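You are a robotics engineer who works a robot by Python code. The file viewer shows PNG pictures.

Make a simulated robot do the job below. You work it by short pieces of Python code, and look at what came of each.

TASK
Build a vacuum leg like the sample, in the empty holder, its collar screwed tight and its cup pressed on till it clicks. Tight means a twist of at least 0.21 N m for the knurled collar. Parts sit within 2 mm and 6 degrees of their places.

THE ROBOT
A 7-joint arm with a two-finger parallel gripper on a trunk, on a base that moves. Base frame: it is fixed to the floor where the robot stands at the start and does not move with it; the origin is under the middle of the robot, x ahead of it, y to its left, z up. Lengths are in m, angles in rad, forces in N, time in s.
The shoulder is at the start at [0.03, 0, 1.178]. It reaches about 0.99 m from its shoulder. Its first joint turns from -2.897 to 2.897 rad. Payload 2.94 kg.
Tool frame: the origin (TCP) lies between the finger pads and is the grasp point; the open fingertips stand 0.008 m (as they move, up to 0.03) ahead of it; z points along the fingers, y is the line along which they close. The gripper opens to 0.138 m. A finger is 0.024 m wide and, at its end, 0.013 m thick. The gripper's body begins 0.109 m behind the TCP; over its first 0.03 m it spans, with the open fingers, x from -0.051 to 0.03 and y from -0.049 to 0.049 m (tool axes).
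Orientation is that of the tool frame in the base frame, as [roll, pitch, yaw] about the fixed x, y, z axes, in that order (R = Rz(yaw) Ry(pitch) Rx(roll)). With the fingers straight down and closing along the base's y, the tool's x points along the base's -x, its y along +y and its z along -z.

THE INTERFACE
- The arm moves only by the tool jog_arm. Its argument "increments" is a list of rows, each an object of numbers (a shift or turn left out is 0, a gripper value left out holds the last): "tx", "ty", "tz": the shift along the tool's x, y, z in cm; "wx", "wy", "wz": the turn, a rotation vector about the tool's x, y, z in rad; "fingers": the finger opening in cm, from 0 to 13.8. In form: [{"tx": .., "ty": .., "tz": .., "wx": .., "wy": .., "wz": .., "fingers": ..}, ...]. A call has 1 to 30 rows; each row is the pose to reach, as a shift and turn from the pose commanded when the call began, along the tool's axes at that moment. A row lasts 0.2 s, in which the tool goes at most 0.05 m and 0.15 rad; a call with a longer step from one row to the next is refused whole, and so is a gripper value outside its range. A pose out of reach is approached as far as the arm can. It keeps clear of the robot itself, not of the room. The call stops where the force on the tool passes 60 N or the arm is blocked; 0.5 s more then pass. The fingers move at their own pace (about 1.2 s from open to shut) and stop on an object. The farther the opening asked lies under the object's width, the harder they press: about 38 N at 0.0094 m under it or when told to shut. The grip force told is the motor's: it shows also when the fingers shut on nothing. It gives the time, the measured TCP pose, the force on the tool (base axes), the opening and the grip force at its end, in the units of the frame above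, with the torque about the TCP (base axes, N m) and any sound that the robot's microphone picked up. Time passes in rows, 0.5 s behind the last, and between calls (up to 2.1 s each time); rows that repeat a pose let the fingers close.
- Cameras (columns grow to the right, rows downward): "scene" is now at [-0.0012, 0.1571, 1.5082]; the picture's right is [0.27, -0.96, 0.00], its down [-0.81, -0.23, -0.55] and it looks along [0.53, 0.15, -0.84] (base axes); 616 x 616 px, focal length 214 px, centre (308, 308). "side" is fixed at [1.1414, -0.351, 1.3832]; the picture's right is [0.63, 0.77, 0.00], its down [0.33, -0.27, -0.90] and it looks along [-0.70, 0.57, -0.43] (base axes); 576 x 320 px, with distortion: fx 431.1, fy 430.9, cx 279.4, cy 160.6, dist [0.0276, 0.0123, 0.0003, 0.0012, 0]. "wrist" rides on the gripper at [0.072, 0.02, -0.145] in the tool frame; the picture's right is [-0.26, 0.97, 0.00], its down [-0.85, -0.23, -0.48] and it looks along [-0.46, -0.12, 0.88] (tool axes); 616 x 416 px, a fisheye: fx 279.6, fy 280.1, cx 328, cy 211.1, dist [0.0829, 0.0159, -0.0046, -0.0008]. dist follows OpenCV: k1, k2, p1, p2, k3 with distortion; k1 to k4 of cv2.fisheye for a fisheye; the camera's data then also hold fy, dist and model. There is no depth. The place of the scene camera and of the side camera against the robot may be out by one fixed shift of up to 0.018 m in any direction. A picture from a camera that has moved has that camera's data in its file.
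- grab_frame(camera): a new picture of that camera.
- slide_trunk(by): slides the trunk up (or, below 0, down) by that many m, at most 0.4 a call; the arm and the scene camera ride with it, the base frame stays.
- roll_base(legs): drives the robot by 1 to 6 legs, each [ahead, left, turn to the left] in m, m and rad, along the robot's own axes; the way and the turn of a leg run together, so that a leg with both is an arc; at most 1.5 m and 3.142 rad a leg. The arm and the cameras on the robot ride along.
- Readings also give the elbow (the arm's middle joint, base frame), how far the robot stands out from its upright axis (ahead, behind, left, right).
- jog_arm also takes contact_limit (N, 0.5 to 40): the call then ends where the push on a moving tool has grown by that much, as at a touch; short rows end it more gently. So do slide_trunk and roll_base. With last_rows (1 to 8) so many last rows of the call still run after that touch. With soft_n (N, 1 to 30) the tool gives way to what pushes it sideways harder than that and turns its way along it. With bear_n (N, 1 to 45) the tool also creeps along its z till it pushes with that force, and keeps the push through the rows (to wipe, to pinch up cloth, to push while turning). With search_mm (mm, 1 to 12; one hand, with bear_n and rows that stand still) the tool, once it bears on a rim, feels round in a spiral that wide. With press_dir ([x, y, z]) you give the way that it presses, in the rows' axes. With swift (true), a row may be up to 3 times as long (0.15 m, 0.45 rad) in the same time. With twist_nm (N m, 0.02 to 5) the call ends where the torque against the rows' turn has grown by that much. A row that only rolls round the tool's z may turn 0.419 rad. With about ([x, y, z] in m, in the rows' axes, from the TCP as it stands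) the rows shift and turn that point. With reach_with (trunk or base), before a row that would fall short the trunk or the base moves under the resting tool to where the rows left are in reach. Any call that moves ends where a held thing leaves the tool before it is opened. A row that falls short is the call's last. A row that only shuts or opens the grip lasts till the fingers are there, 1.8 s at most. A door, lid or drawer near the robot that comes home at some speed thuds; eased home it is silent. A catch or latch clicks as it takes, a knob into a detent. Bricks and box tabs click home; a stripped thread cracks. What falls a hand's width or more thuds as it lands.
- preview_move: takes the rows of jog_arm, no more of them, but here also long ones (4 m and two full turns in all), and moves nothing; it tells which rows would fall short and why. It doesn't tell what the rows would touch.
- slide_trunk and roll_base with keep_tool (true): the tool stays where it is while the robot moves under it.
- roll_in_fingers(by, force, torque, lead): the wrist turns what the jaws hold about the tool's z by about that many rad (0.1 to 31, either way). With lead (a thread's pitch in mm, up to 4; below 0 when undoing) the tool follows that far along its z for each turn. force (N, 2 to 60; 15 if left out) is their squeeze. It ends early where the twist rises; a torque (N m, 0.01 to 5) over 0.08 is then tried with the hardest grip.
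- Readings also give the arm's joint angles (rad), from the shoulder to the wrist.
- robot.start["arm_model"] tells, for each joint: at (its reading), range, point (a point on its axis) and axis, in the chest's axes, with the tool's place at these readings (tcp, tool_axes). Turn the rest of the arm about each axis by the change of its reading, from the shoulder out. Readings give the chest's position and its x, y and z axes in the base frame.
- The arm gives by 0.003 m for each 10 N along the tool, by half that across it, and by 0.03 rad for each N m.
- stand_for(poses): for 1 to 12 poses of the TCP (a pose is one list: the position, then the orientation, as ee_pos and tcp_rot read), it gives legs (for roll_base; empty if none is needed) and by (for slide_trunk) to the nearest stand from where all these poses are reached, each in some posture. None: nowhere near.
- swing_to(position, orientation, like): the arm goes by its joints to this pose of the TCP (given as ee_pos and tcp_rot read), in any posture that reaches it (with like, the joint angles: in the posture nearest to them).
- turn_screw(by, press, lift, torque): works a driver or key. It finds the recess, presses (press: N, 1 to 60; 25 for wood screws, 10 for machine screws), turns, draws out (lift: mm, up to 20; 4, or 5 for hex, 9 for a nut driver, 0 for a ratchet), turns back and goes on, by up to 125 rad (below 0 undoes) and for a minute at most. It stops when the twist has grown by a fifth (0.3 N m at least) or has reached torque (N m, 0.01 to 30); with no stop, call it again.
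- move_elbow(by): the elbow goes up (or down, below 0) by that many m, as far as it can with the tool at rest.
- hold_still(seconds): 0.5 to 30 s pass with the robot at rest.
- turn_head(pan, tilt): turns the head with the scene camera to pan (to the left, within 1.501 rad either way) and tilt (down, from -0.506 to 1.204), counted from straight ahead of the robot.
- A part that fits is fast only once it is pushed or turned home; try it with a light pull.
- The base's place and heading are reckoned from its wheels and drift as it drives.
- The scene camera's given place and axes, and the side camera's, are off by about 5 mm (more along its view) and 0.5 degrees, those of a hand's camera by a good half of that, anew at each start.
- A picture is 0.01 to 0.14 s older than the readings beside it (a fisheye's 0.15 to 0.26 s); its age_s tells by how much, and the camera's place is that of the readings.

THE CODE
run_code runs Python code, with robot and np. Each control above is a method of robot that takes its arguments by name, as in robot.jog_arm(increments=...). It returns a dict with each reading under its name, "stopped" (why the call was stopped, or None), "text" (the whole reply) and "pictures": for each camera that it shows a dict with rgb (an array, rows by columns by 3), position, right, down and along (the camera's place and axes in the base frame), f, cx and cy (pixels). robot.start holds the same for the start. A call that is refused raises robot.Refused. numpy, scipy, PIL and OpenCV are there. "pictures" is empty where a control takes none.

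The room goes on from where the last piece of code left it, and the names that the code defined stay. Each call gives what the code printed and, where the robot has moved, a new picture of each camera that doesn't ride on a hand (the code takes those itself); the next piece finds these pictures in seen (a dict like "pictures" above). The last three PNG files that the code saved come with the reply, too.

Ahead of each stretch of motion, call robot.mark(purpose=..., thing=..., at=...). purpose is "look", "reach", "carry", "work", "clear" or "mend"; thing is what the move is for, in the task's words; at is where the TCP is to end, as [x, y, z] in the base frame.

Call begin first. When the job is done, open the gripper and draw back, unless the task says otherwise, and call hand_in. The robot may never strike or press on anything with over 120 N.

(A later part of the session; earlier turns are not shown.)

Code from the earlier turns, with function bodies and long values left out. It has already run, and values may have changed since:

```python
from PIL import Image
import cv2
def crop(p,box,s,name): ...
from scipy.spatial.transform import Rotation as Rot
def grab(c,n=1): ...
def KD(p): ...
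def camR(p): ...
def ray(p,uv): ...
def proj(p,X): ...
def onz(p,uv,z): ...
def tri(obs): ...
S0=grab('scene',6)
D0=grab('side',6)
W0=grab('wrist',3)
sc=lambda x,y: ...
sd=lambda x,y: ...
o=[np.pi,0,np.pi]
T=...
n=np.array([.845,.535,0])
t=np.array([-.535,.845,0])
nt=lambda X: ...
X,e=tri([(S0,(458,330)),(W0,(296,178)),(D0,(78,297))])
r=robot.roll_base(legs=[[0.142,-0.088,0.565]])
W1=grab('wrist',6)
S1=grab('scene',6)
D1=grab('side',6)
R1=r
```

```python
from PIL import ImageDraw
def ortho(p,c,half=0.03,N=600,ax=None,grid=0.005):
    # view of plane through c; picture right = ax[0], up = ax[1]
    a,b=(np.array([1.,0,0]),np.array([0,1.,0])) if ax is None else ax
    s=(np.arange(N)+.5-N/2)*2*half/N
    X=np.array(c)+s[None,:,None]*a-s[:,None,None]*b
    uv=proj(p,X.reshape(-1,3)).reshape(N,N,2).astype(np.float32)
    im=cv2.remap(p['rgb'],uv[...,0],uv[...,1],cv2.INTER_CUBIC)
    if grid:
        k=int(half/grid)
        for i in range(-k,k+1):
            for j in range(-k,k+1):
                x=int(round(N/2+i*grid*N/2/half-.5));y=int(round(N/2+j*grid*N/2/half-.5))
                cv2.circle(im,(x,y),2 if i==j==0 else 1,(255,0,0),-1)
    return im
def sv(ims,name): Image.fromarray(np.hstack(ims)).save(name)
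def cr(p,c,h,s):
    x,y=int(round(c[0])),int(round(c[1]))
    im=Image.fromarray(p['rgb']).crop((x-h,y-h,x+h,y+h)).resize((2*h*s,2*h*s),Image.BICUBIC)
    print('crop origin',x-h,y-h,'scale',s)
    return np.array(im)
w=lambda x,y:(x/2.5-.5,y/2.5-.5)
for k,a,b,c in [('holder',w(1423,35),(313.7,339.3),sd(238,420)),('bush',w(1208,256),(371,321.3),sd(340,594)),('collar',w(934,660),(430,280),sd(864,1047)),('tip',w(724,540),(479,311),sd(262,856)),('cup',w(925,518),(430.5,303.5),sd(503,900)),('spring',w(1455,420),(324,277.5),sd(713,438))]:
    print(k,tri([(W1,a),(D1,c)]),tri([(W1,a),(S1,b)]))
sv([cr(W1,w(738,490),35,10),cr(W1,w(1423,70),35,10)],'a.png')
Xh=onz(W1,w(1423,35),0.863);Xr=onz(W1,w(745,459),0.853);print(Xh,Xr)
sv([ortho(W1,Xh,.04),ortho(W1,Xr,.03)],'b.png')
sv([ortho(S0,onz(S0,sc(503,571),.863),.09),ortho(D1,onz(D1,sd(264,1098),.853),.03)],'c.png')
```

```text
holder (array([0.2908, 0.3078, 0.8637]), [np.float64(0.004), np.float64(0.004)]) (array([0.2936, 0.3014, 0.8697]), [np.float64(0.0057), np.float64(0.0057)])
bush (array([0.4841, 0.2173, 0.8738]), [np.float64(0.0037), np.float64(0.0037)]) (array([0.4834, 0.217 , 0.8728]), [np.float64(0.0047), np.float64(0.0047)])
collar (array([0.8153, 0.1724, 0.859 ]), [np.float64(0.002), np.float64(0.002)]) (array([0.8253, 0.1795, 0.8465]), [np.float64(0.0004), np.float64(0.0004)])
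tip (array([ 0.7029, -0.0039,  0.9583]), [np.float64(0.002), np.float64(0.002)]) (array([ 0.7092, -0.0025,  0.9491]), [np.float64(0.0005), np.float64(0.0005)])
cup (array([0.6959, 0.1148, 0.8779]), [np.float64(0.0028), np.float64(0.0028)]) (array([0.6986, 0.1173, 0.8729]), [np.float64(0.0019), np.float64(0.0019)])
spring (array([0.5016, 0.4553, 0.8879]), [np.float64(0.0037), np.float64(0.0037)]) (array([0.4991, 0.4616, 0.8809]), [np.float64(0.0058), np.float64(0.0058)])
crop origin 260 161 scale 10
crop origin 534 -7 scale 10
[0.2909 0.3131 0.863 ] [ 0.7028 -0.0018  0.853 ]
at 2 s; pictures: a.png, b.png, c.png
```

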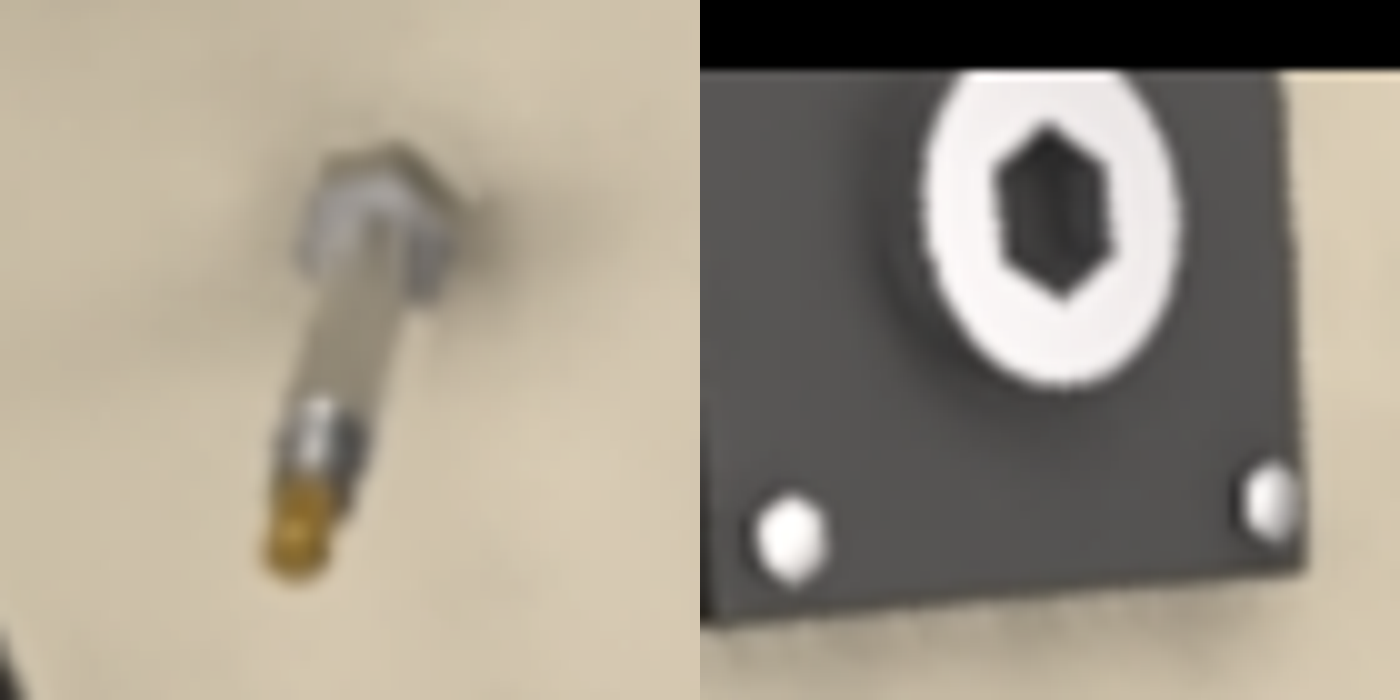

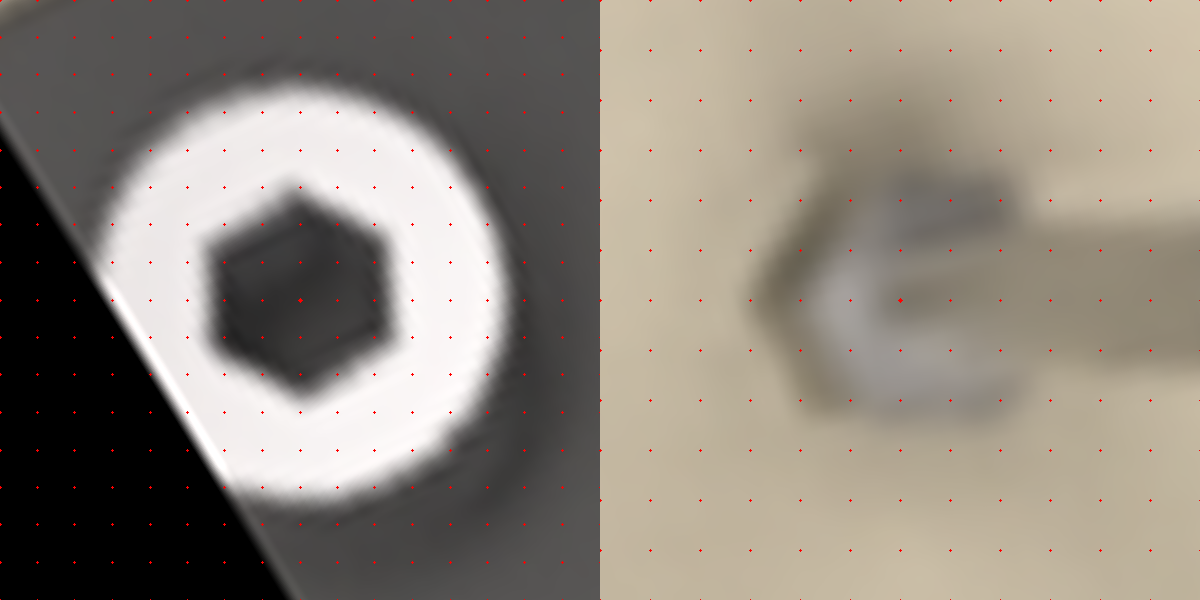

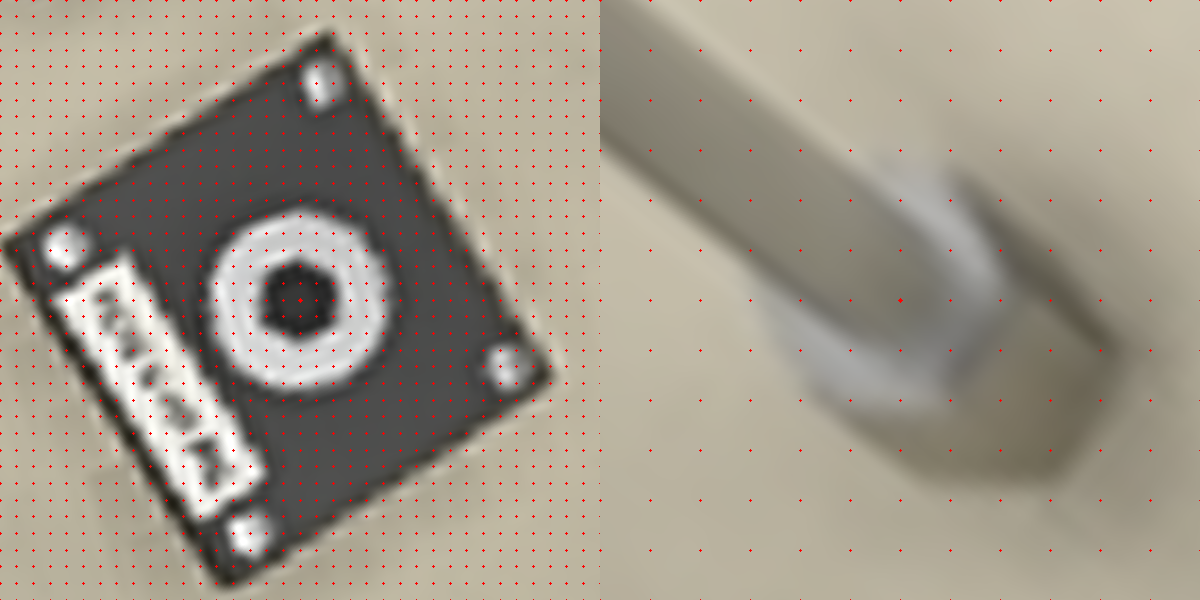

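```python
cur=R1
def pose(r): return np.array(r['ee_pos']),Rot.from_euler('xyz',r['tcp_rot'])
def down(h): return Rot.from_euler('xyz',[np.pi,0,np.pi+np.radians(h)])
def head(r=None): return (np.degrees((r or cur)['tcp_rot'][2]))%360-180
def rows_for(way,Rg=None,f=None,step=0.04,start=None,fstart=0.0,rstep=0.12,rfrom=0.0):
    p0,R0=start if start is not None else pose(cur)
    P=np.array([p0]+[np.array(q,float) for q in way])
    for it in range(3):   # round the corners
        if len(P)>2:
            Q=[P[0]]
            for i in range(1,len(P)-1):
                a,b=P[i-1]-P[i],P[i+1]-P[i]; d=.3*min(np.linalg.norm(a),np.linalg.norm(b))
                Q+=[P[i]+a/np.linalg.norm(a)*d,P[i]+b/np.linalg.norm(b)*d]
            P=np.array(Q+[P[-1]])
    s=np.r_[0,np.cumsum(np.linalg.norm(np.diff(P,axis=0),axis=1))]
    rv=np.zeros(3) if Rg is None else (R0.inv()*Rg).as_rotvec()
    N=int(max(2,np.ceil(1.3*s[-1]/step),np.ceil(1.3*np.linalg.norm(rv)/rstep/(1-rfrom))))
    rows=[]
    for i in range(1,N+1):
        u=i/N; u=.4*u+.6*(3*u*u-2*u**3)
        p=np.array([np.interp(u*s[-1],s,P[:,k]) for k in range(3)])
        d=R0.inv().apply(p-p0)*100; ww=rv*max(0,(u-rfrom)/(1-rfrom))
        row=dict(zip(['tx','ty','tz','wx','wy','wz'],map(float,np.r_[d,ww])))
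        if f is not None and u>=fstart: row['fingers']=float(f)
        rows.append(row)
    return rows
def show(r):
    skip=('elbow','trunk travel','robot x','stands out','chest axes','head pan')
    print(' | '.join(l for l in r['text'].split('\n') if not l.startswith(skip)))
def jog(rows,**k):
    global cur
    cur=robot.jog_arm(increments=rows,**k); show(cur); return cur
cmd=None
def go(way,h=None,f=None,step=0.04,fstart=0.,rfrom=0.,Rg=None,**k):
    global cmd
    st=cmd if cmd is not None else pose(cur)
    Rg=Rg if Rg is not None else (down(h) if h is not None else st[1])
    r=jog(rows_for(way,Rg,f,step,st,fstart,rfrom=rfrom),**k)
    cmd=(np.array(way[-1],float),Rg) if not r['stopped'] else None
    return r
def wr(n=6):
    p=grab('wrist',n);p['r']=cur;return p
def big(p,name='w.png',s=2): Image.fromarray(p['rgb']).resize((int(p['rgb'].shape[1]*s),int(p['rgb'].shape[0]*s)),Image.BICUBIC).save(name)
W1['r']=R1
robot.mark(purpose='reach',thing='stem of the vacuum leg',at=[0.703,-0.002,0.925])
go([[0.703,-0.002,1.012]],h=25,f=4.0,step=0.035)
W2=wr();big(W2)
```

```text
time_s: 3.8 | ee_pos: [0.7047, -0.0037, 1.0115] | tcp_rot: [3.138, -0.002, -2.702] | ft_force: [0.8, -0.2, -1.1] | torque: [0.04, -0.03, 0.0] | gripper_width: 0.0403 | gripper_force: 0.0 | joint angles: [0.389, 0.55, -0.173, 1.677, 0.115, 0.927, -0.483] | joints allow a turn about the tool's z of: [4.189, -3.316] | chest position: [0.1643, -0.0425, 1.1776]
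at 4 s; pictures: scene, side, w.png
```

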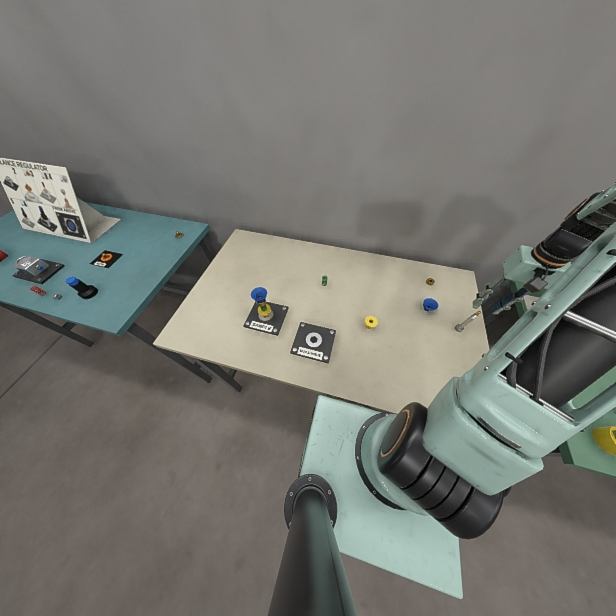

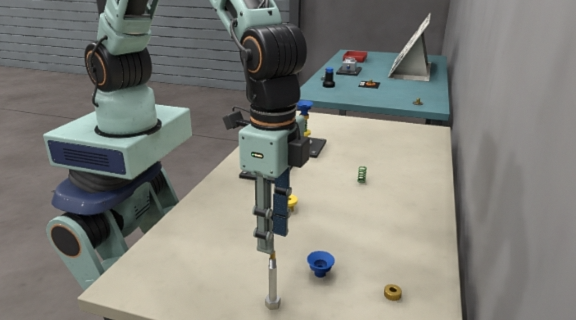

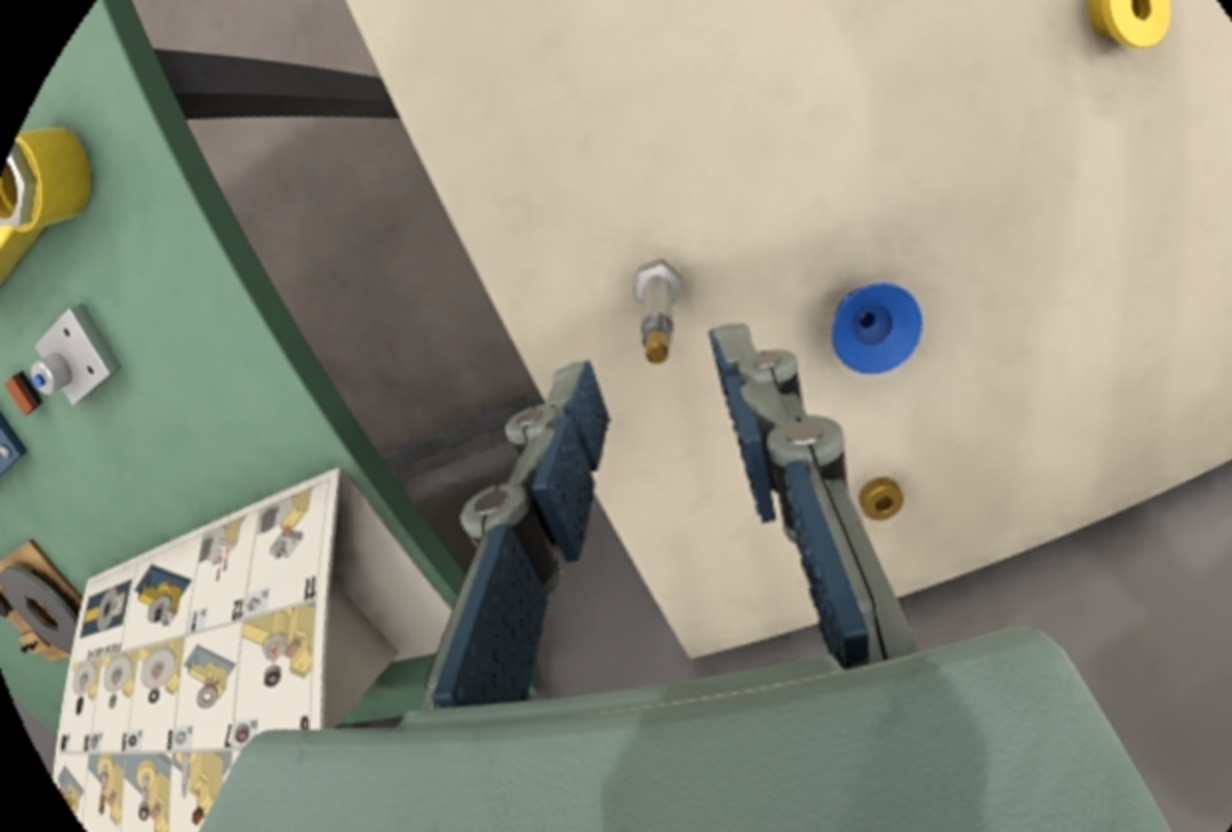

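```python
for p in (W1,W2):
    pp,RR=pose(p['r']); print(RR.inv().apply(p['position']-pp),(RR.inv().as_matrix()@camR(p)).T.ravel())
print([grab('wrist')['position'] for i in range(3)])
crop(W2,(260,120,400,250),9,'a.png')
sv([cr(W1,(218,240),35,9),cr(W1,(455,185),35,9)],'b.png')
sv([cr(W2,(438,164),30,9),cr(W2,(440,249),30,9),cr(W2,(565,20),30,9)],'c.png')
```

```text
[ 0.0719  0.0192 -0.1453] [-0.2598  0.9657 -0.0008 -0.8499 -0.229  -0.4745 -0.4583 -0.1226  0.8802]
[ 0.0729  0.0213 -0.1453] [-0.2628  0.9648  0.0007 -0.8483 -0.2307 -0.4766 -0.4597 -0.1258  0.879 ]
[array([ 0.6302, -0.0158,  1.157 ]), array([ 0.6302, -0.0158,  1.157 ]), array([ 0.6302, -0.0158,  1.157 ])]
crop origin 183 205 scale 9
crop origin 420 150 scale 9
crop origin 408 134 scale 9
crop origin 410 219 scale 9
crop origin 535 -10 scale 9
at 4 s; pictures: a.png, b.png, c.png
```

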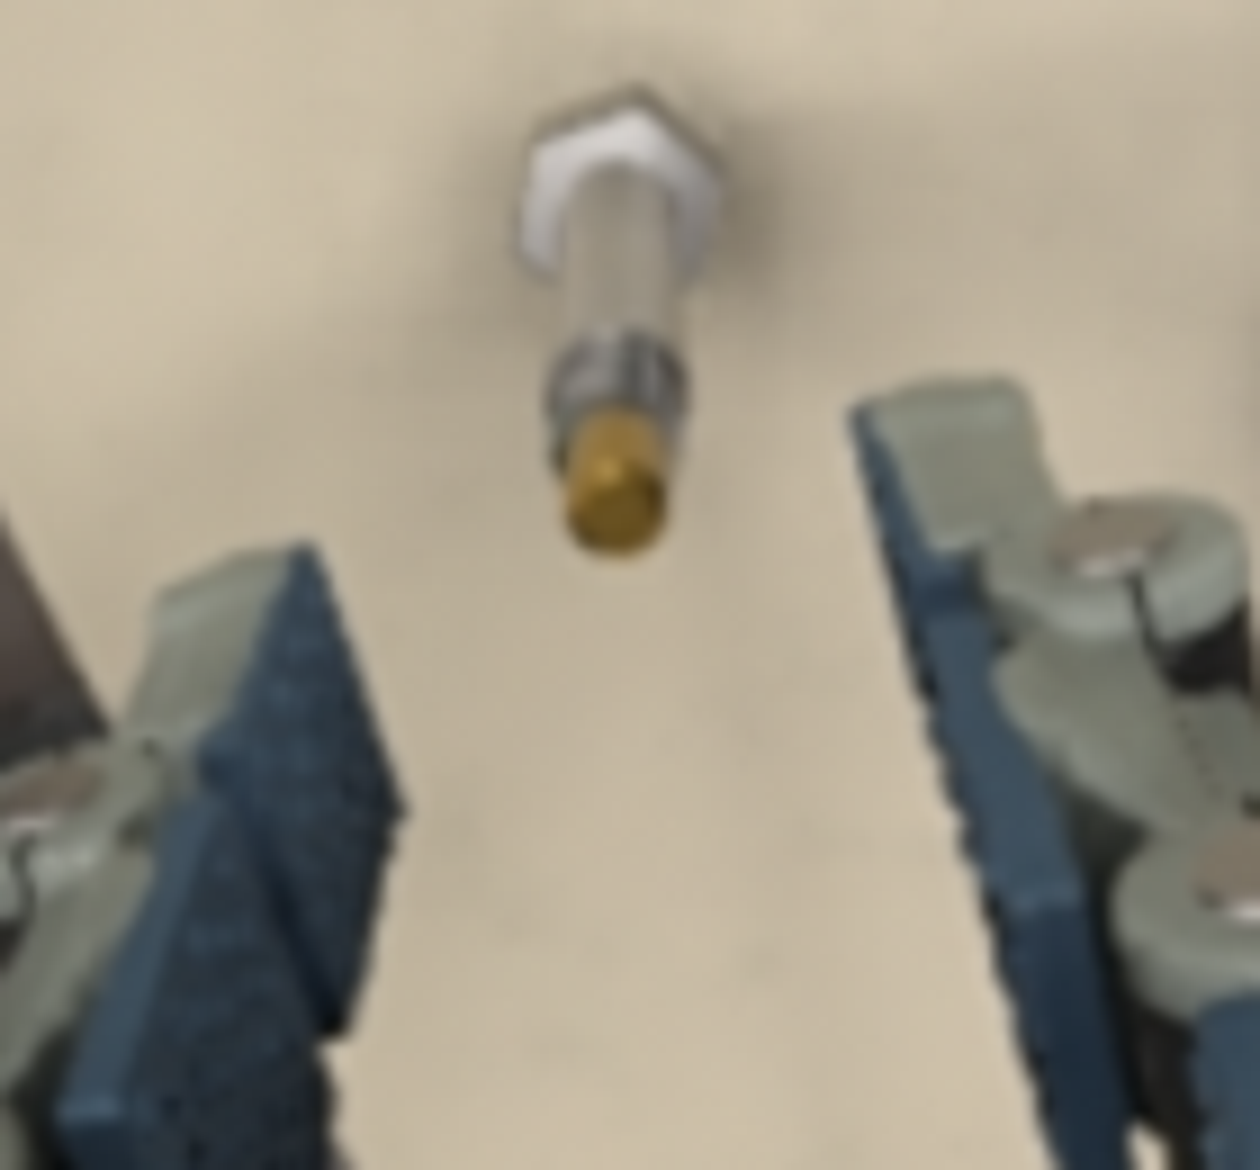

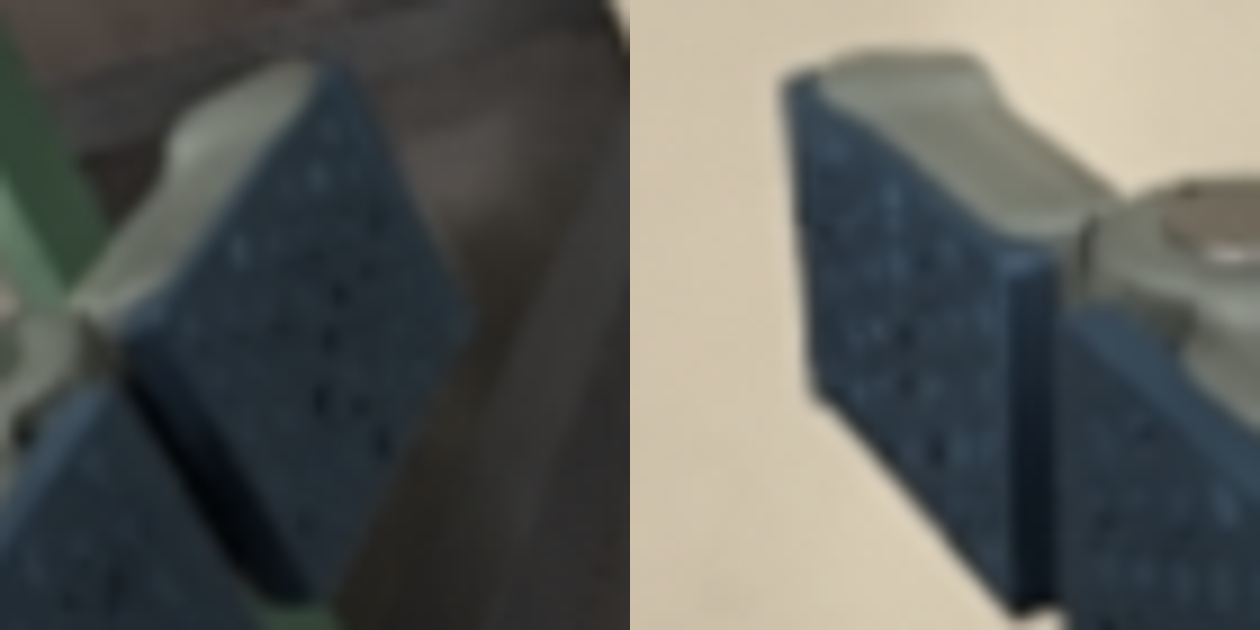

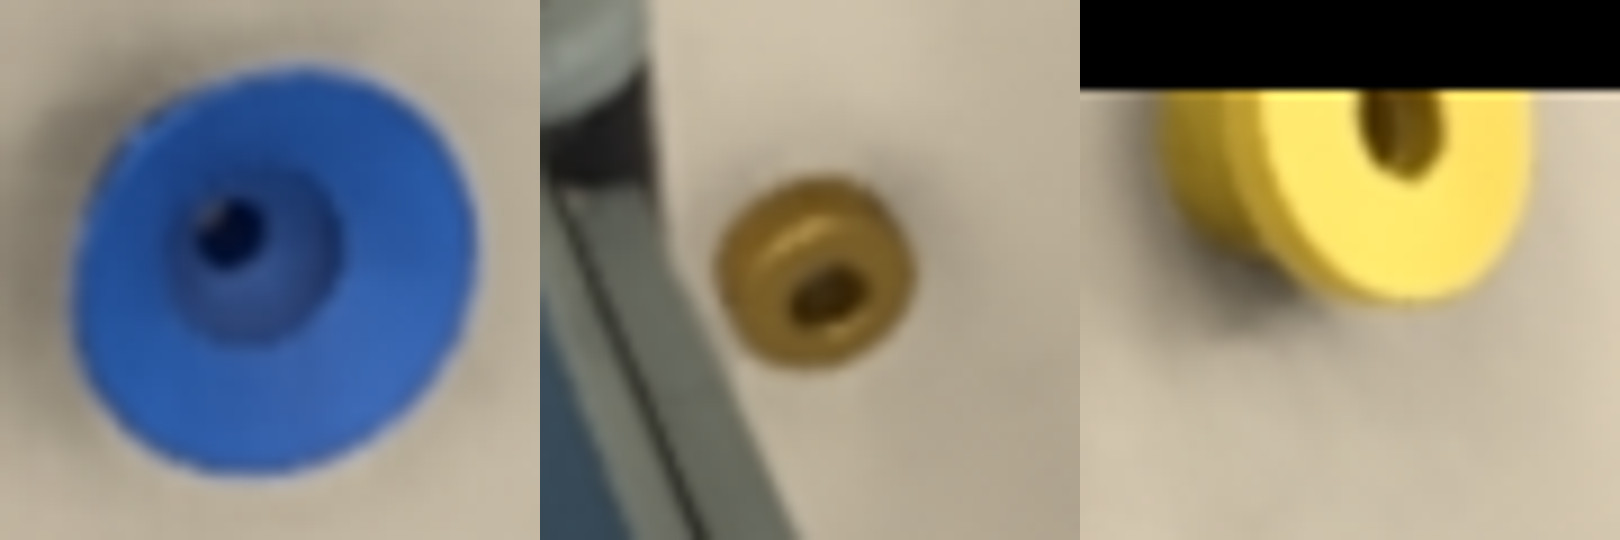

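```python
from scipy.optimize import least_squares
W0['r']=robot.start
Rc=Rot.from_matrix([pose(p['r'])[1].inv().as_matrix()@camR(p) for p in (W0,W1,W2)]).mean()
tc=np.array([0.072,0.02,-0.145])
def tcp_of(p):
    Rt=Rot.from_matrix(camR(p))*Rc.inv(); return p['position']-Rt.apply(tc),Rt
for p in (W0,W1,W2): print(tcp_of(p)[0],tcp_of(p)[1].as_euler('xyz'))
cal=np.zeros(6)
def camT(c=None):
    c=cal if c is None else c
    M=(Rot.from_rotvec(c[3:])*Rc).as_matrix(); q={k:W1[k] for k in('f','fy','cx','cy','dist','model')}
    q.update(position=tc+c[:3],right=M[:,0],down=M[:,1],along=M[:,2]); return q
def C(p,c=None):
    q=camT(c); pp,RR=p.setdefault('tcp',tcp_of(p))
    q['position']=pp+RR.apply(q['position'])
    for k in('right','down','along'): q[k]=RR.apply(q[k])
    q['rgb']=p['rgb']; return q
def CT(p): q=camT(); q['rgb']=p['rgb']; return q
def px(o,s,x,y): return (o[0]+x/s-.5,o[1]+y/s-.5)
a=lambda x,y:px((183,205),9,x,y); b=lambda x,y:px((420,150),9,x-630,y); c=lambda x,y:px((260,120),9,x,y)
FO=[('o',1,-1,0,a(340,66)),('o',-1,-1,0,a(476,318)),('o',1,1,0,b(783,78)),('o',-1,1,0,b(812,397)),
('o',1,-1,1,a(163,318)),('o',-1,-1,1,a(313,600)),('o',1,1,1,b(1008,262)),('o',-1,1,1,b(1013,618)),
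('m',1,-1,0,c(313,540)),('m',-1,-1,0,c(409,808)),('m',1,1,0,c(848,408)),('m',-1,-1,1,c(347,1040))]
q=camT()
for k,sx,sy,top,uv in FO:
    d=ray(q,uv); print(k,sx,sy,top,q['position']+d*(sx*.012-q['position'][0])/d[0])
OB={'tip':[(W1,px((260,161),10,296,552)),(W2,c(616,510))],
'cup':[(W1,w(925,518)),(W2,px((408,134),9,276,272))],
'collar':[(W1,w(934.5,661.5)),(W2,px((410,219),9,828-540,296))],
'bush':[(W1,w(1208,256)),(W2,px((535,-10),9,1402-1080,124))],
'hexv':[(W1,px((260,161),10,388,175)),(W2,c(636,107))],
'corner':[(W1,w(757,785)),(W2,(693/2-.5,658/2-.5))]}
for k,o in OB.items(): print(k,tri([(C(p),uv) for p,uv in o]))
```

```text
[ 0.3946 -0.1788  1.1255] [-3.141   0.0003 -3.141 ]
[0.5932 0.0156 1.1261] [ 3.1405 -0.0016 -2.579 ]
[ 0.7035 -0.0031  1.0118] [ 3.1384 -0.0017 -2.7041]
o 1 -1 0 [ 0.012  -0.0658  0.0023]
o -1 -1 0 [-0.012  -0.0673  0.0062]
o 1 1 0 [0.012  0.0674 0.002 ]
o -1 1 0 [-0.012   0.0679  0.0041]
o 1 -1 1 [ 0.012  -0.0665 -0.0285]
o -1 -1 1 [-0.012  -0.0696 -0.0256]
o 1 1 1 [ 0.012   0.0685 -0.0295]
o -1 1 1 [-0.012   0.0692 -0.0266]
m 1 -1 0 [ 0.012  -0.019   0.0239]
m -1 -1 0 [-0.012  -0.0194  0.0263]
m 1 1 0 [0.012  0.0206 0.023 ]
m -1 -1 1 [-0.012  -0.0213 -0.0054]
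tip (array([ 0.7086, -0.0018,  0.9512]), [np.float64(0.0002), np.float64(0.0002)])
cup (array([0.7007, 0.12  , 0.8728]), [np.float64(0.0011), np.float64(0.0011)])
collar (array([0.8207, 0.1765, 0.8592]), [np.float64(0.0023), np.float64(0.0023)])
bush (array([0.4858, 0.2232, 0.8726]), [np.float64(0.0012), np.float64(0.0012)])
hexv (array([ 0.6936, -0.0022,  0.8538]), [np.float64(0.0006), np.float64(0.0006)])
corner (array([0.9814, 0.0769, 0.8719]), [np.float64(0.0024), np.float64(0.0024)])
at 4 s; pictures: none, as the robot has not moved
```

```python
def adj(p,e):
    q=dict(p); R_=Rot.from_rotvec(e[3:]); q['position']=p['position']+e[:3]
    for k in('right','down','along'): q[k]=R_.apply(p[k])
    return q
Xr=onz(C(W2),c(620,208),.8538)
sv([ortho(C(W2),Xr,.02,700),ortho(C(W1),onz(C(W1),w(1423,35),.863),.035,700)],'a.png');print(Xr)
sv([cr(W1,w(757,785),20,12),cr(W2,(346,329),20,12),cr(D1,(272,270),20,12)],'b.png')
crop(S1,(230,255,500,375),5,'c.png')
```

```text
[ 0.7065 -0.0013  0.8538]
crop origin 282 294 scale 12
crop origin 326 309 scale 12
crop origin 252 250 scale 12
at 4 s; pictures: a.png, b.png, c.png
```

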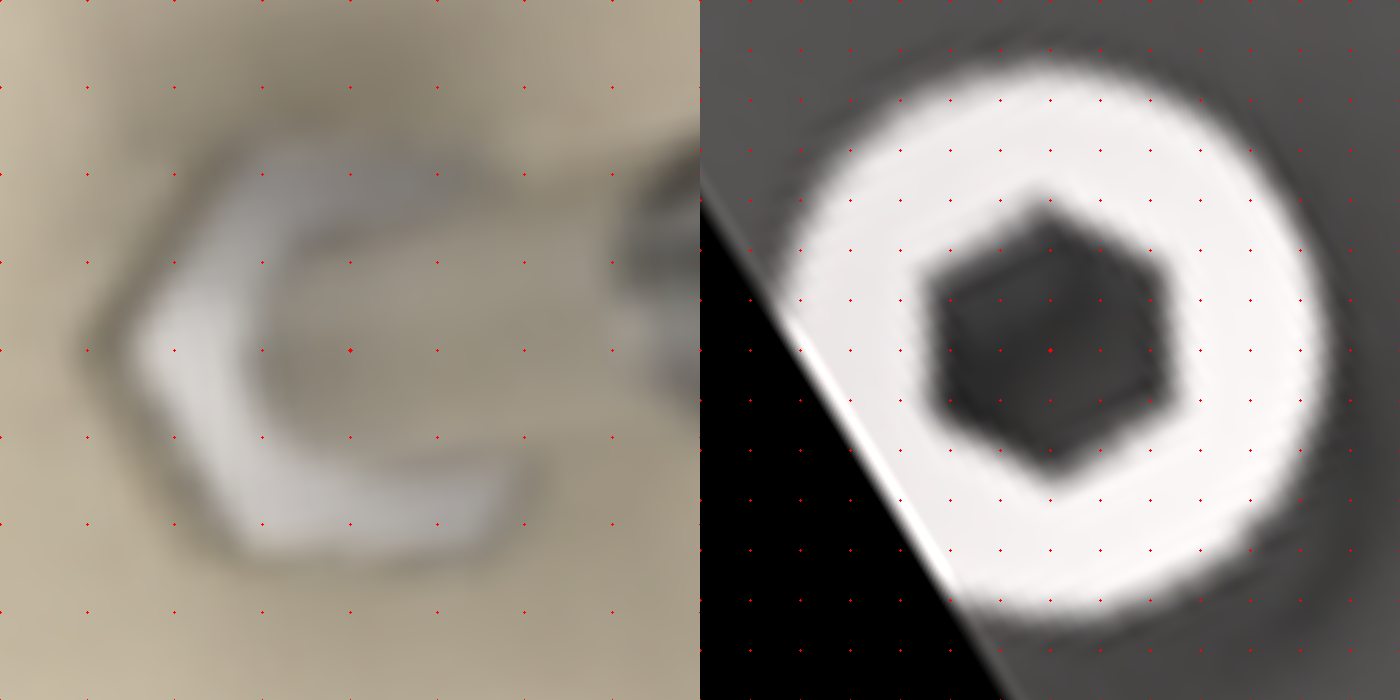

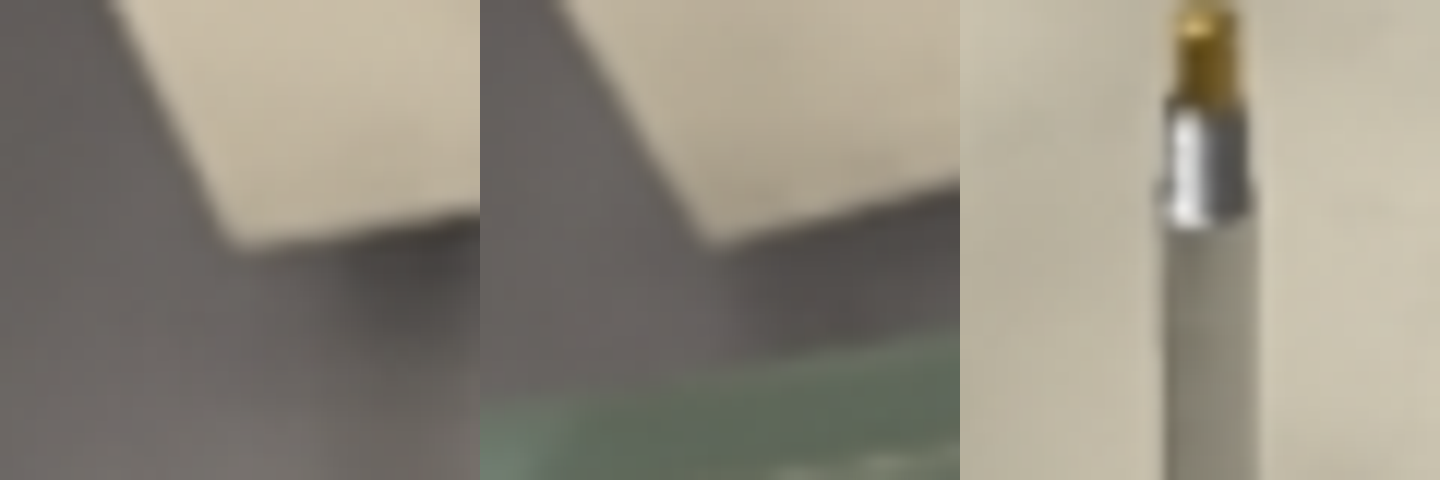

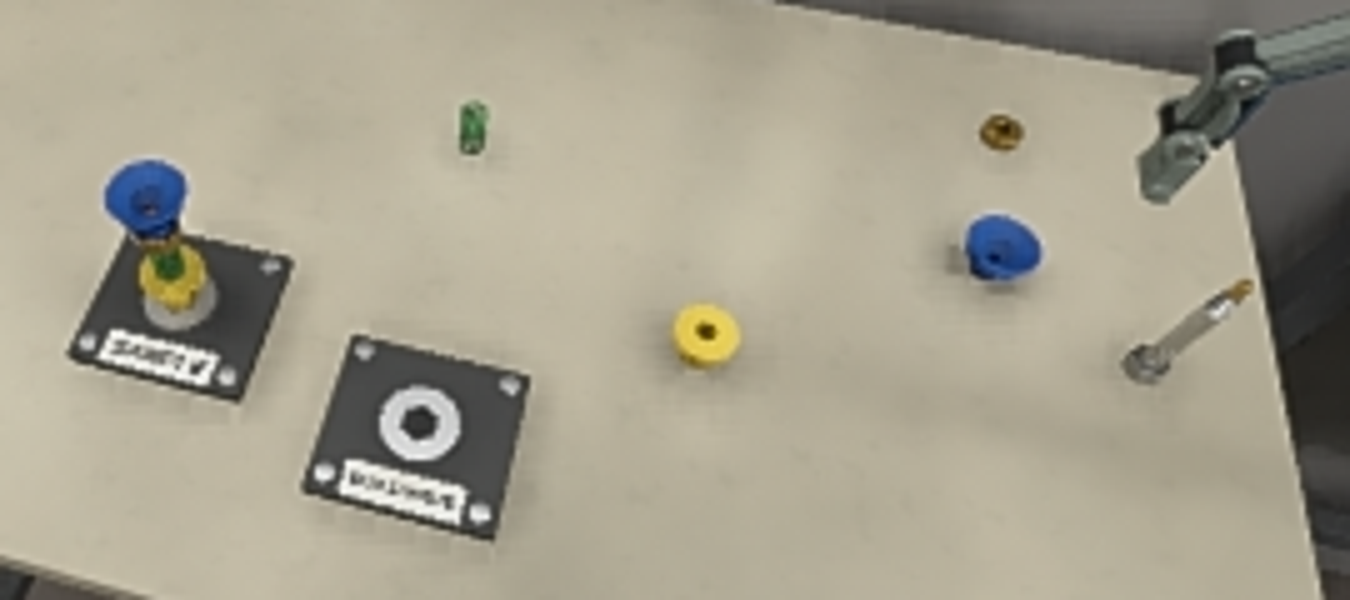

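```python
s1=lambda x,y:px((230,255),5,x,y)
V={'W1':W1,'W2':W2,'S1':S1,'D':D1,'S0':S0}
OB={'tip':[('W1',px((260,161),10,296,552)),('W2',c(616,510)),('D',sd(262,858)),('S1',s1(1247,287))],
'cup':[('W1',w(925,518)),('W2',px((408,134),9,276,272)),('D',sd(503,900)),('S1',s1(1003,245)),('S0',sc(860,197))],
'collar':[('W1',w(934.5,661.5)),('W2',px((410,219),9,828-540,296)),('D',sd(864,1047)),('S1',s1(1004,128)),('S0',sc(806,111))],
'bush':[('W1',w(1208,256)),('W2',px((535,-10),9,1402-1080,124)),('D',sd(340,594)),('S1',s1(707,331)),('S0',sc(688,372))],
'hexv':[('W1',px((260,161),10,388,172)),('W2',c(636,107))],
'hexc':[('W2',tuple(proj(C(W2),Xr+[.0008,0,0]))),('S1',s1(1149,359))],
'holder':[('W1',px((534,-7),10,1055-700,211)),('D',sd(238,420)),('S1',s1(420,423)),('S0',sc(503,571))],
'sFL':[('W1',px((534,-7),10,1273-700,502)),('D',sd(347,407)),('S1',s1(364,349)),('S0',sc(414,539))],
'sFR':[('W1',px((534,-7),10,792-700,538)),('D',sd(288,486)),('S1',s1(511,384)),('S0',sc(558,497))],
'scup':[('D',sd(424,116)),('S1',s1(146,193)),('S0',sc(145,490))],
'corner':[('W1',px((282,294),12,238,254)),('W2',px((326,309),12,712-480,250)),('S0',sc(930,14))]}
FW={'o':.1381,'m':.0403}
SAME=[('tip','hexc')]
EXTRA=[]
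def BA(verbose=True):
    global cal,PT,ERR,FZ
    names=list(OB); vs=list(V); fs=list(FW)
    X0=[tri([(C(V[v]) if v[0]=='W' else V[v],uv) for v,uv in OB[k]])[0] for k in names]
    x0=np.r_[cal,np.zeros(6*len(vs)),np.ravel(X0),[.02]*len(fs),.032,.012,0,0]
    def un(x):
        i=6+6*len(vs); j=i+3*len(names)
        return x[:6],dict(zip(vs,x[6:i].reshape(-1,6))),dict(zip(names,x[i:j].reshape(-1,3))),dict(zip(fs,x[j:j+len(fs)])),x[-4:]
    def res(x,pr=False):
        c_,E,PT,FZ,(L,hw,dy0,dy1)=un(x); out=[c_[:3]/.003,c_[3:]/.005]
        cams={v:adj(C(V[v],c_) if v[0]=='W' else V[v],E[v]) for v in vs}
        for v in vs: out.append(E[v]/(np.r_[[.0004]*3,[.001]*3] if v[0]=='W' else np.r_[[.012]*3,[.01]*3]))
        for k in names:
            for v,uv in OB[k]:
                e=proj(cams[v],PT[k])-uv; out.append(e/.4)
                if pr and np.abs(e).max()>.6: print(k,v,e)
        q=camT(c_)
        for k,sx,sy,top,uv in FO:
            e=proj(q,[sx*hw,sy*(FW[k]/2+(dy1 if top else dy0)),FZ[k]-top*L])-uv; out.append(e/.6)
            if pr and np.abs(e).max()>.6: print(k,sx,sy,top,e)
        out.append([(FZ['o']-.008)/.001,(hw-.012)/.0005,dy0/.0007,dy1/.0007])
        for a_,b_ in SAME: out.append((PT[a_]-PT[b_])[:2]/.0002)
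        for f in EXTRA: out.append(f(q,cams,PT))
        return np.concatenate(out)
    s=least_squares(res,x0,x_scale=.001,loss='soft_l1',f_scale=2)
    cal,ERR,PT,FZ,rest=un(s.x); sdv=np.sqrt(np.diag(np.linalg.inv(s.jac.T@s.jac)))
    res(s.x,verbose)
    print('cal',cal,'sd',sdv[:6],'cost',s.cost,FZ,rest)
    for k in names: print(k,PT[k],un(sdv)[2][k])
    if verbose:
        for v in vs: print(v,ERR[v])
BA()
```

```text
collar W1 [0.2314 0.6012]
o 1 -1 0 [ 0.1556 -0.674 ]
o -1 -1 0 [-0.6132  0.2466]
o 1 -1 1 [-1.0051 -0.2597]
o -1 -1 1 [ 0.6087 -0.0301]
cal [ 0.0026  0.0005  0.0003  0.0049 -0.0034 -0.0032] sd [0.0006 0.0006 0.0012 0.0028 0.0032 0.0021] cost 22.02928682555281 {'o': np.float64(0.008154822705209624), 'm': np.float64(0.029192684386281233)} [0.0321 0.0116 0.0001 0.0015]
tip [ 0.7037 -0.0032  0.9593] [0.0012 0.0006 0.0024]
cup [0.6975 0.1162 0.8794] [0.0012 0.0011 0.0026]
collar [0.8189 0.1752 0.8612] [0.002  0.0016 0.0028]
bush [0.4857 0.2182 0.8756] [0.0013 0.0016 0.0025]
hexv [ 0.6899 -0.0038  0.8638] [0.0016 0.0008 0.0049]
hexc [ 0.7037 -0.0032  0.8609] [0.0012 0.0006 0.0036]
holder [0.2947 0.3055 0.868 ] [0.0021 0.0024 0.0032]
sFL [0.3066 0.3754 0.8604] [0.0021 0.0029 0.0033]
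sFR [0.3626 0.2862 0.8614] [0.0018 0.0022 0.0031]
scup [0.2358 0.4935 0.9914] [0.0026 0.004  0.0032]
corner [1.0036 0.0794 0.8574] [0.0084 0.0021 0.0068]
W1 [ 0.0002  0.0001  0.      0.0003 -0.0014 -0.0004]
W2 [-0.0002 -0.0001 -0.0001 -0.0004  0.0011  0.0008]
S1 [-0.0012  0.0087  0.0125 -0.0034  0.0022 -0.0108]
D [ 0.0051 -0.0041  0.0065  0.0055 -0.0031 -0.0009]
S0 [-0.0013  0.0036  0.0111  0.0063 -0.0027 -0.015 ]
at 4 s; pictures: none, as the robot has not moved
```

```python
def sync(p=None):
    global cmd
    p=p or grab('wrist'); cmd=tcp_of(p); return cmd
sync(W2)
go([[0.7040,-0.0031,0.924]],h=25,f=2.6,step=0.03)
W3=wr();print(tcp_of(W3)[0]);crop(W3,(250,110,410,290),7,'a.png')
for z in(.86,.927,.958):print(proj(C(W3),[.7037,-.0032,z]))
```

```text
time_s: 5.1 | ee_pos: [0.7023, -0.0021, 0.9236] | tcp_rot: [-3.138, -0.002, -2.704] | ft_force: [0.2, 0.4, 1.3] | torque: [-0.01, 0.0, -0.02] | gripper_width: 0.0257 | gripper_force: 0.0 | joint angles: [0.401, 0.693, -0.152, 1.726, 0.138, 0.735, -0.497] | joints allow a turn about the tool's z of: [4.189, -3.316] | chest position: [0.1641, -0.0425, 1.1776]
[ 0.7037 -0.0019  0.9251]
[327.1299 169.5202]
[325.8819 209.5144]
[324.9485 239.9038]
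at 5 s; pictures: scene, side, a.png
```

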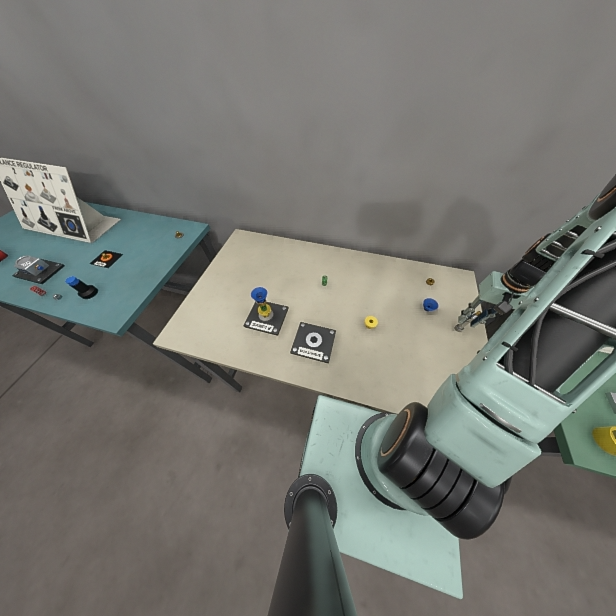

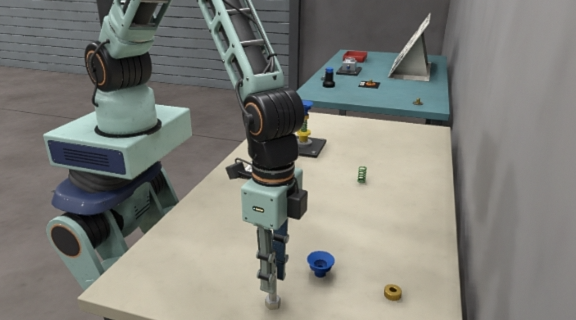

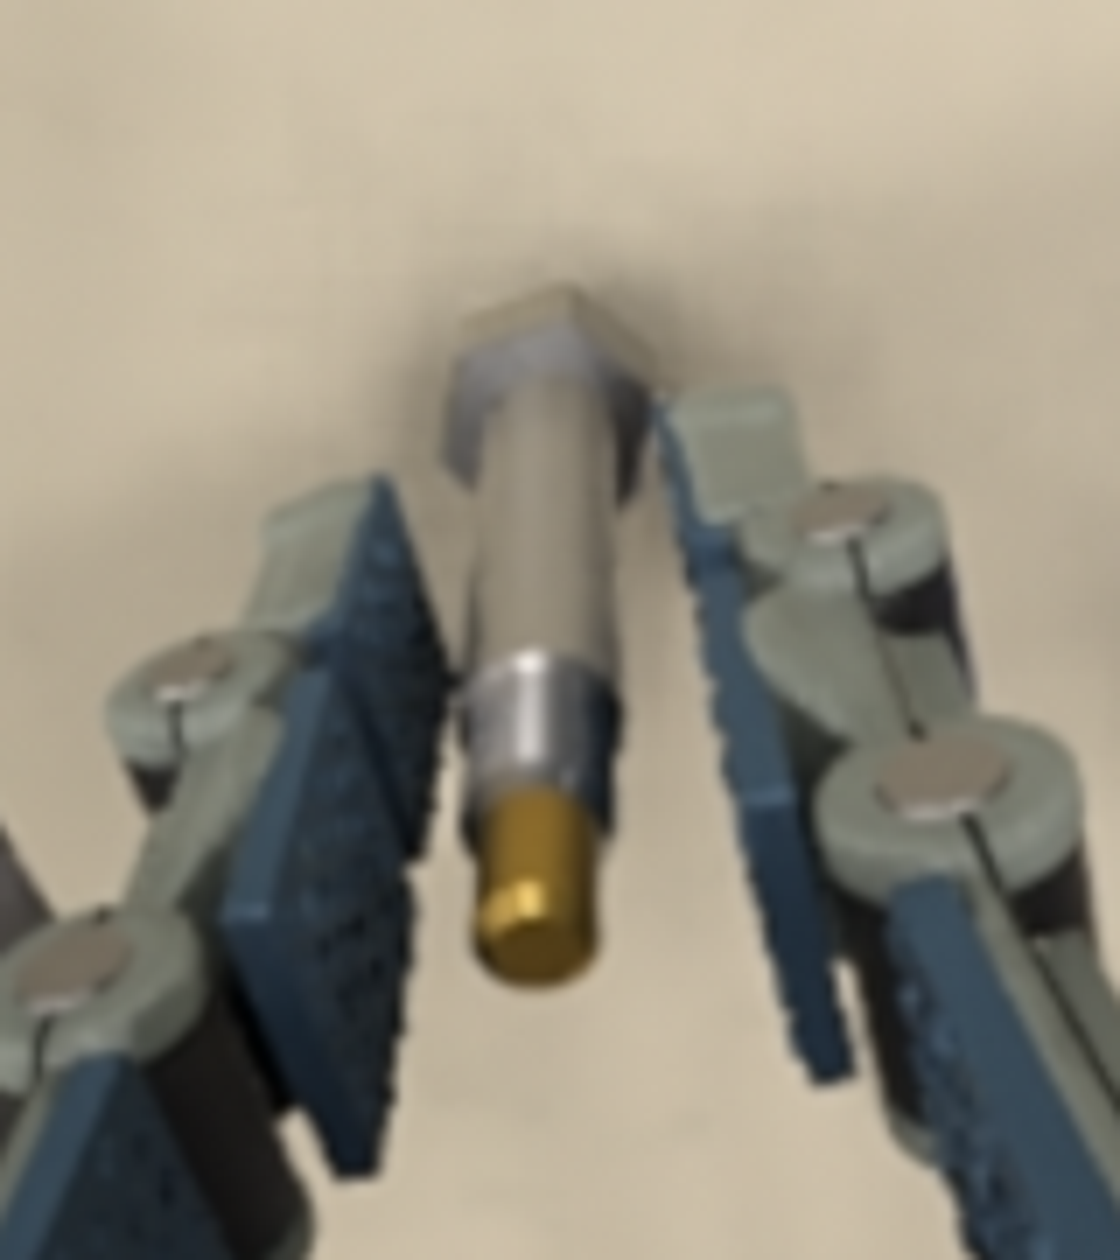

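```python
e=lambda x,y:px((250,110),7,x,y)
V['W3']=W3
OB['tip'].append(('W3',e(537,942)));OB['hexv'].append(('W3',e(566,320)))
FW['n']=.0257
FO+=[('n',1,-1,0,e(387,474)),('n',1,1,0,e(653,402)),('n',-1,-1,0,e(458,680))]
BA()
pp,RR=tcp_of(W3);print(RR.inv().apply(PT['tip']-pp),RR.as_euler('xyz'))
big(W3)
```

```text
o 1 -1 0 [ 0.1201 -0.6653]
o 1 -1 1 [-0.9356 -0.2319]
o -1 -1 1 [ 0.7308 -0.0065]
cal [ 0.003   0.0003  0.0004  0.0041 -0.0058 -0.0035] sd [0.0006 0.0005 0.0012 0.0023 0.0029 0.002 ] cost 24.06641460153049 {'o': np.float64(0.008171103910439795), 'm': np.float64(0.02916623411993094), 'n': np.float64(0.02967925372006069)} [0.032  0.0117 0.0002 0.0016]
tip [ 0.7033 -0.0029  0.9614] [0.0011 0.0004 0.0019]
cup [0.6974 0.1161 0.8813] [0.0011 0.001  0.0023]
collar [0.8185 0.1751 0.863 ] [0.0019 0.0015 0.0025]
bush [0.4863 0.2179 0.8769] [0.001  0.0015 0.0023]
hexv [ 0.6899 -0.0033  0.8651] [0.0015 0.0005 0.0047]
hexc [ 0.7033 -0.0029  0.8638] [0.0011 0.0004 0.0031]
holder [0.2956 0.3052 0.869 ] [0.0019 0.0023 0.003 ]
sFL [0.3075 0.375  0.8614] [0.0019 0.0028 0.0032]
sFR [0.3635 0.2858 0.8626] [0.0015 0.0021 0.0029]
scup [0.2368 0.4932 0.9917] [0.0025 0.004  0.0031]
corner [1.0024 0.0797 0.8597] [0.0082 0.002  0.0066]
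W1 [ 0.0003  0.0001  0.      0.0002 -0.0017 -0.0004]
W2 [-0.0002  0.0001  0.0001 -0.0001  0.001   0.0009]
S1 [-0.0002  0.0089  0.0128 -0.0041  0.0017 -0.0105]
D [ 0.0029 -0.0027  0.0092  0.0036 -0.0049 -0.0017]
S0 [-0.0004  0.0034  0.0114  0.0062 -0.0032 -0.0147]
W3 [-0.0001 -0.0002 -0.0001 -0.0002  0.0001 -0.0001]
[ 0.0009 -0.0008 -0.0363] [-3.1384 -0.0025 -2.7045]
at 5 s; pictures: w.png
```

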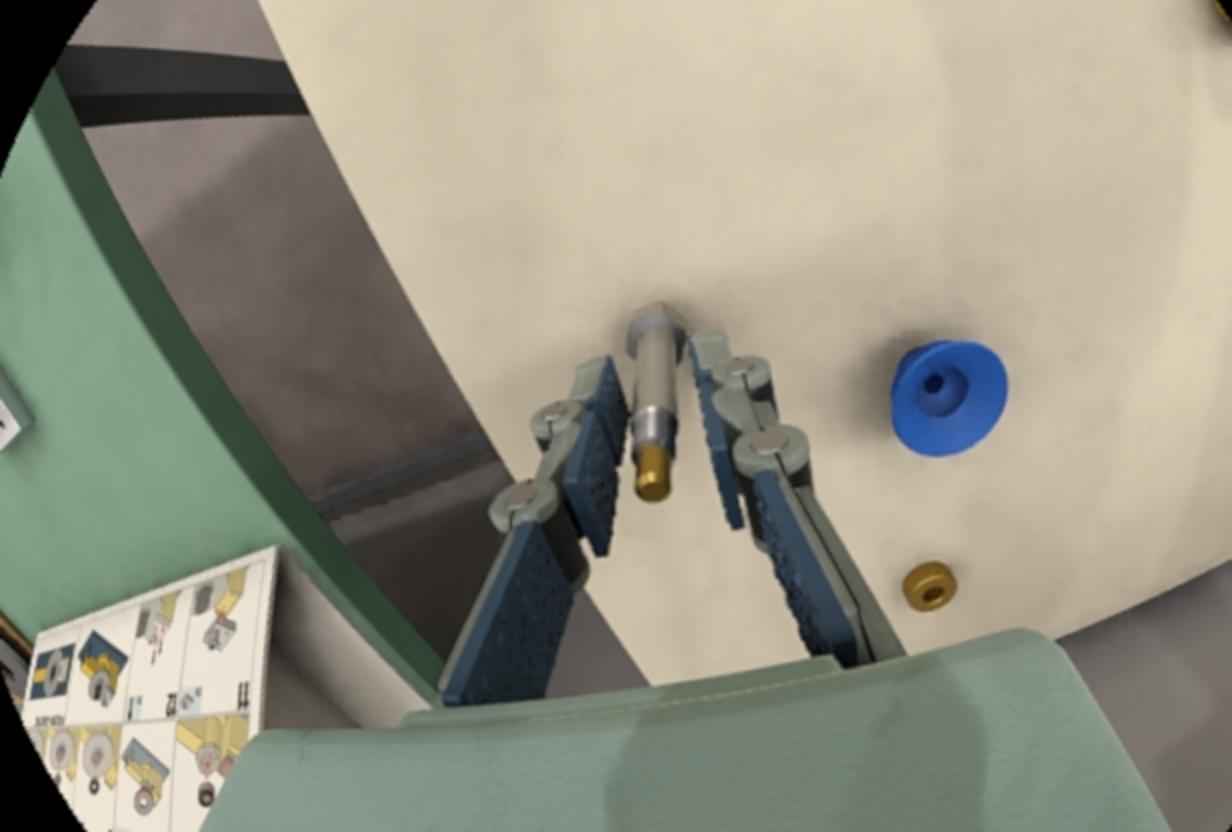

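```python
jog([{'fingers':0.5}])
W4=wr();print(tcp_of(W4)[0]);crop(W4,(250,110,410,290),7,'a.png')
```

```text
time_s: 5.8 | ee_pos: [0.7023, -0.0021, 0.9238] | tcp_rot: [-3.138, -0.002, -2.704] | ft_force: [-0.1, -0.3, -0.7] | mean force: [0.0, -0.14, 0.18] | torque: [0.03, -0.01, -0.01] | gripper_width: 0.0136 | gripper_force: 31.0 | joint angles: [0.403, 0.691, -0.152, 1.726, 0.138, 0.735, -0.497] | joints allow a turn about the tool's z of: [4.189, -3.316] | chest position: [0.1642, -0.0424, 1.1776]
[ 0.7037 -0.002   0.9251]
at 6 s; pictures: scene, side, a.png
```

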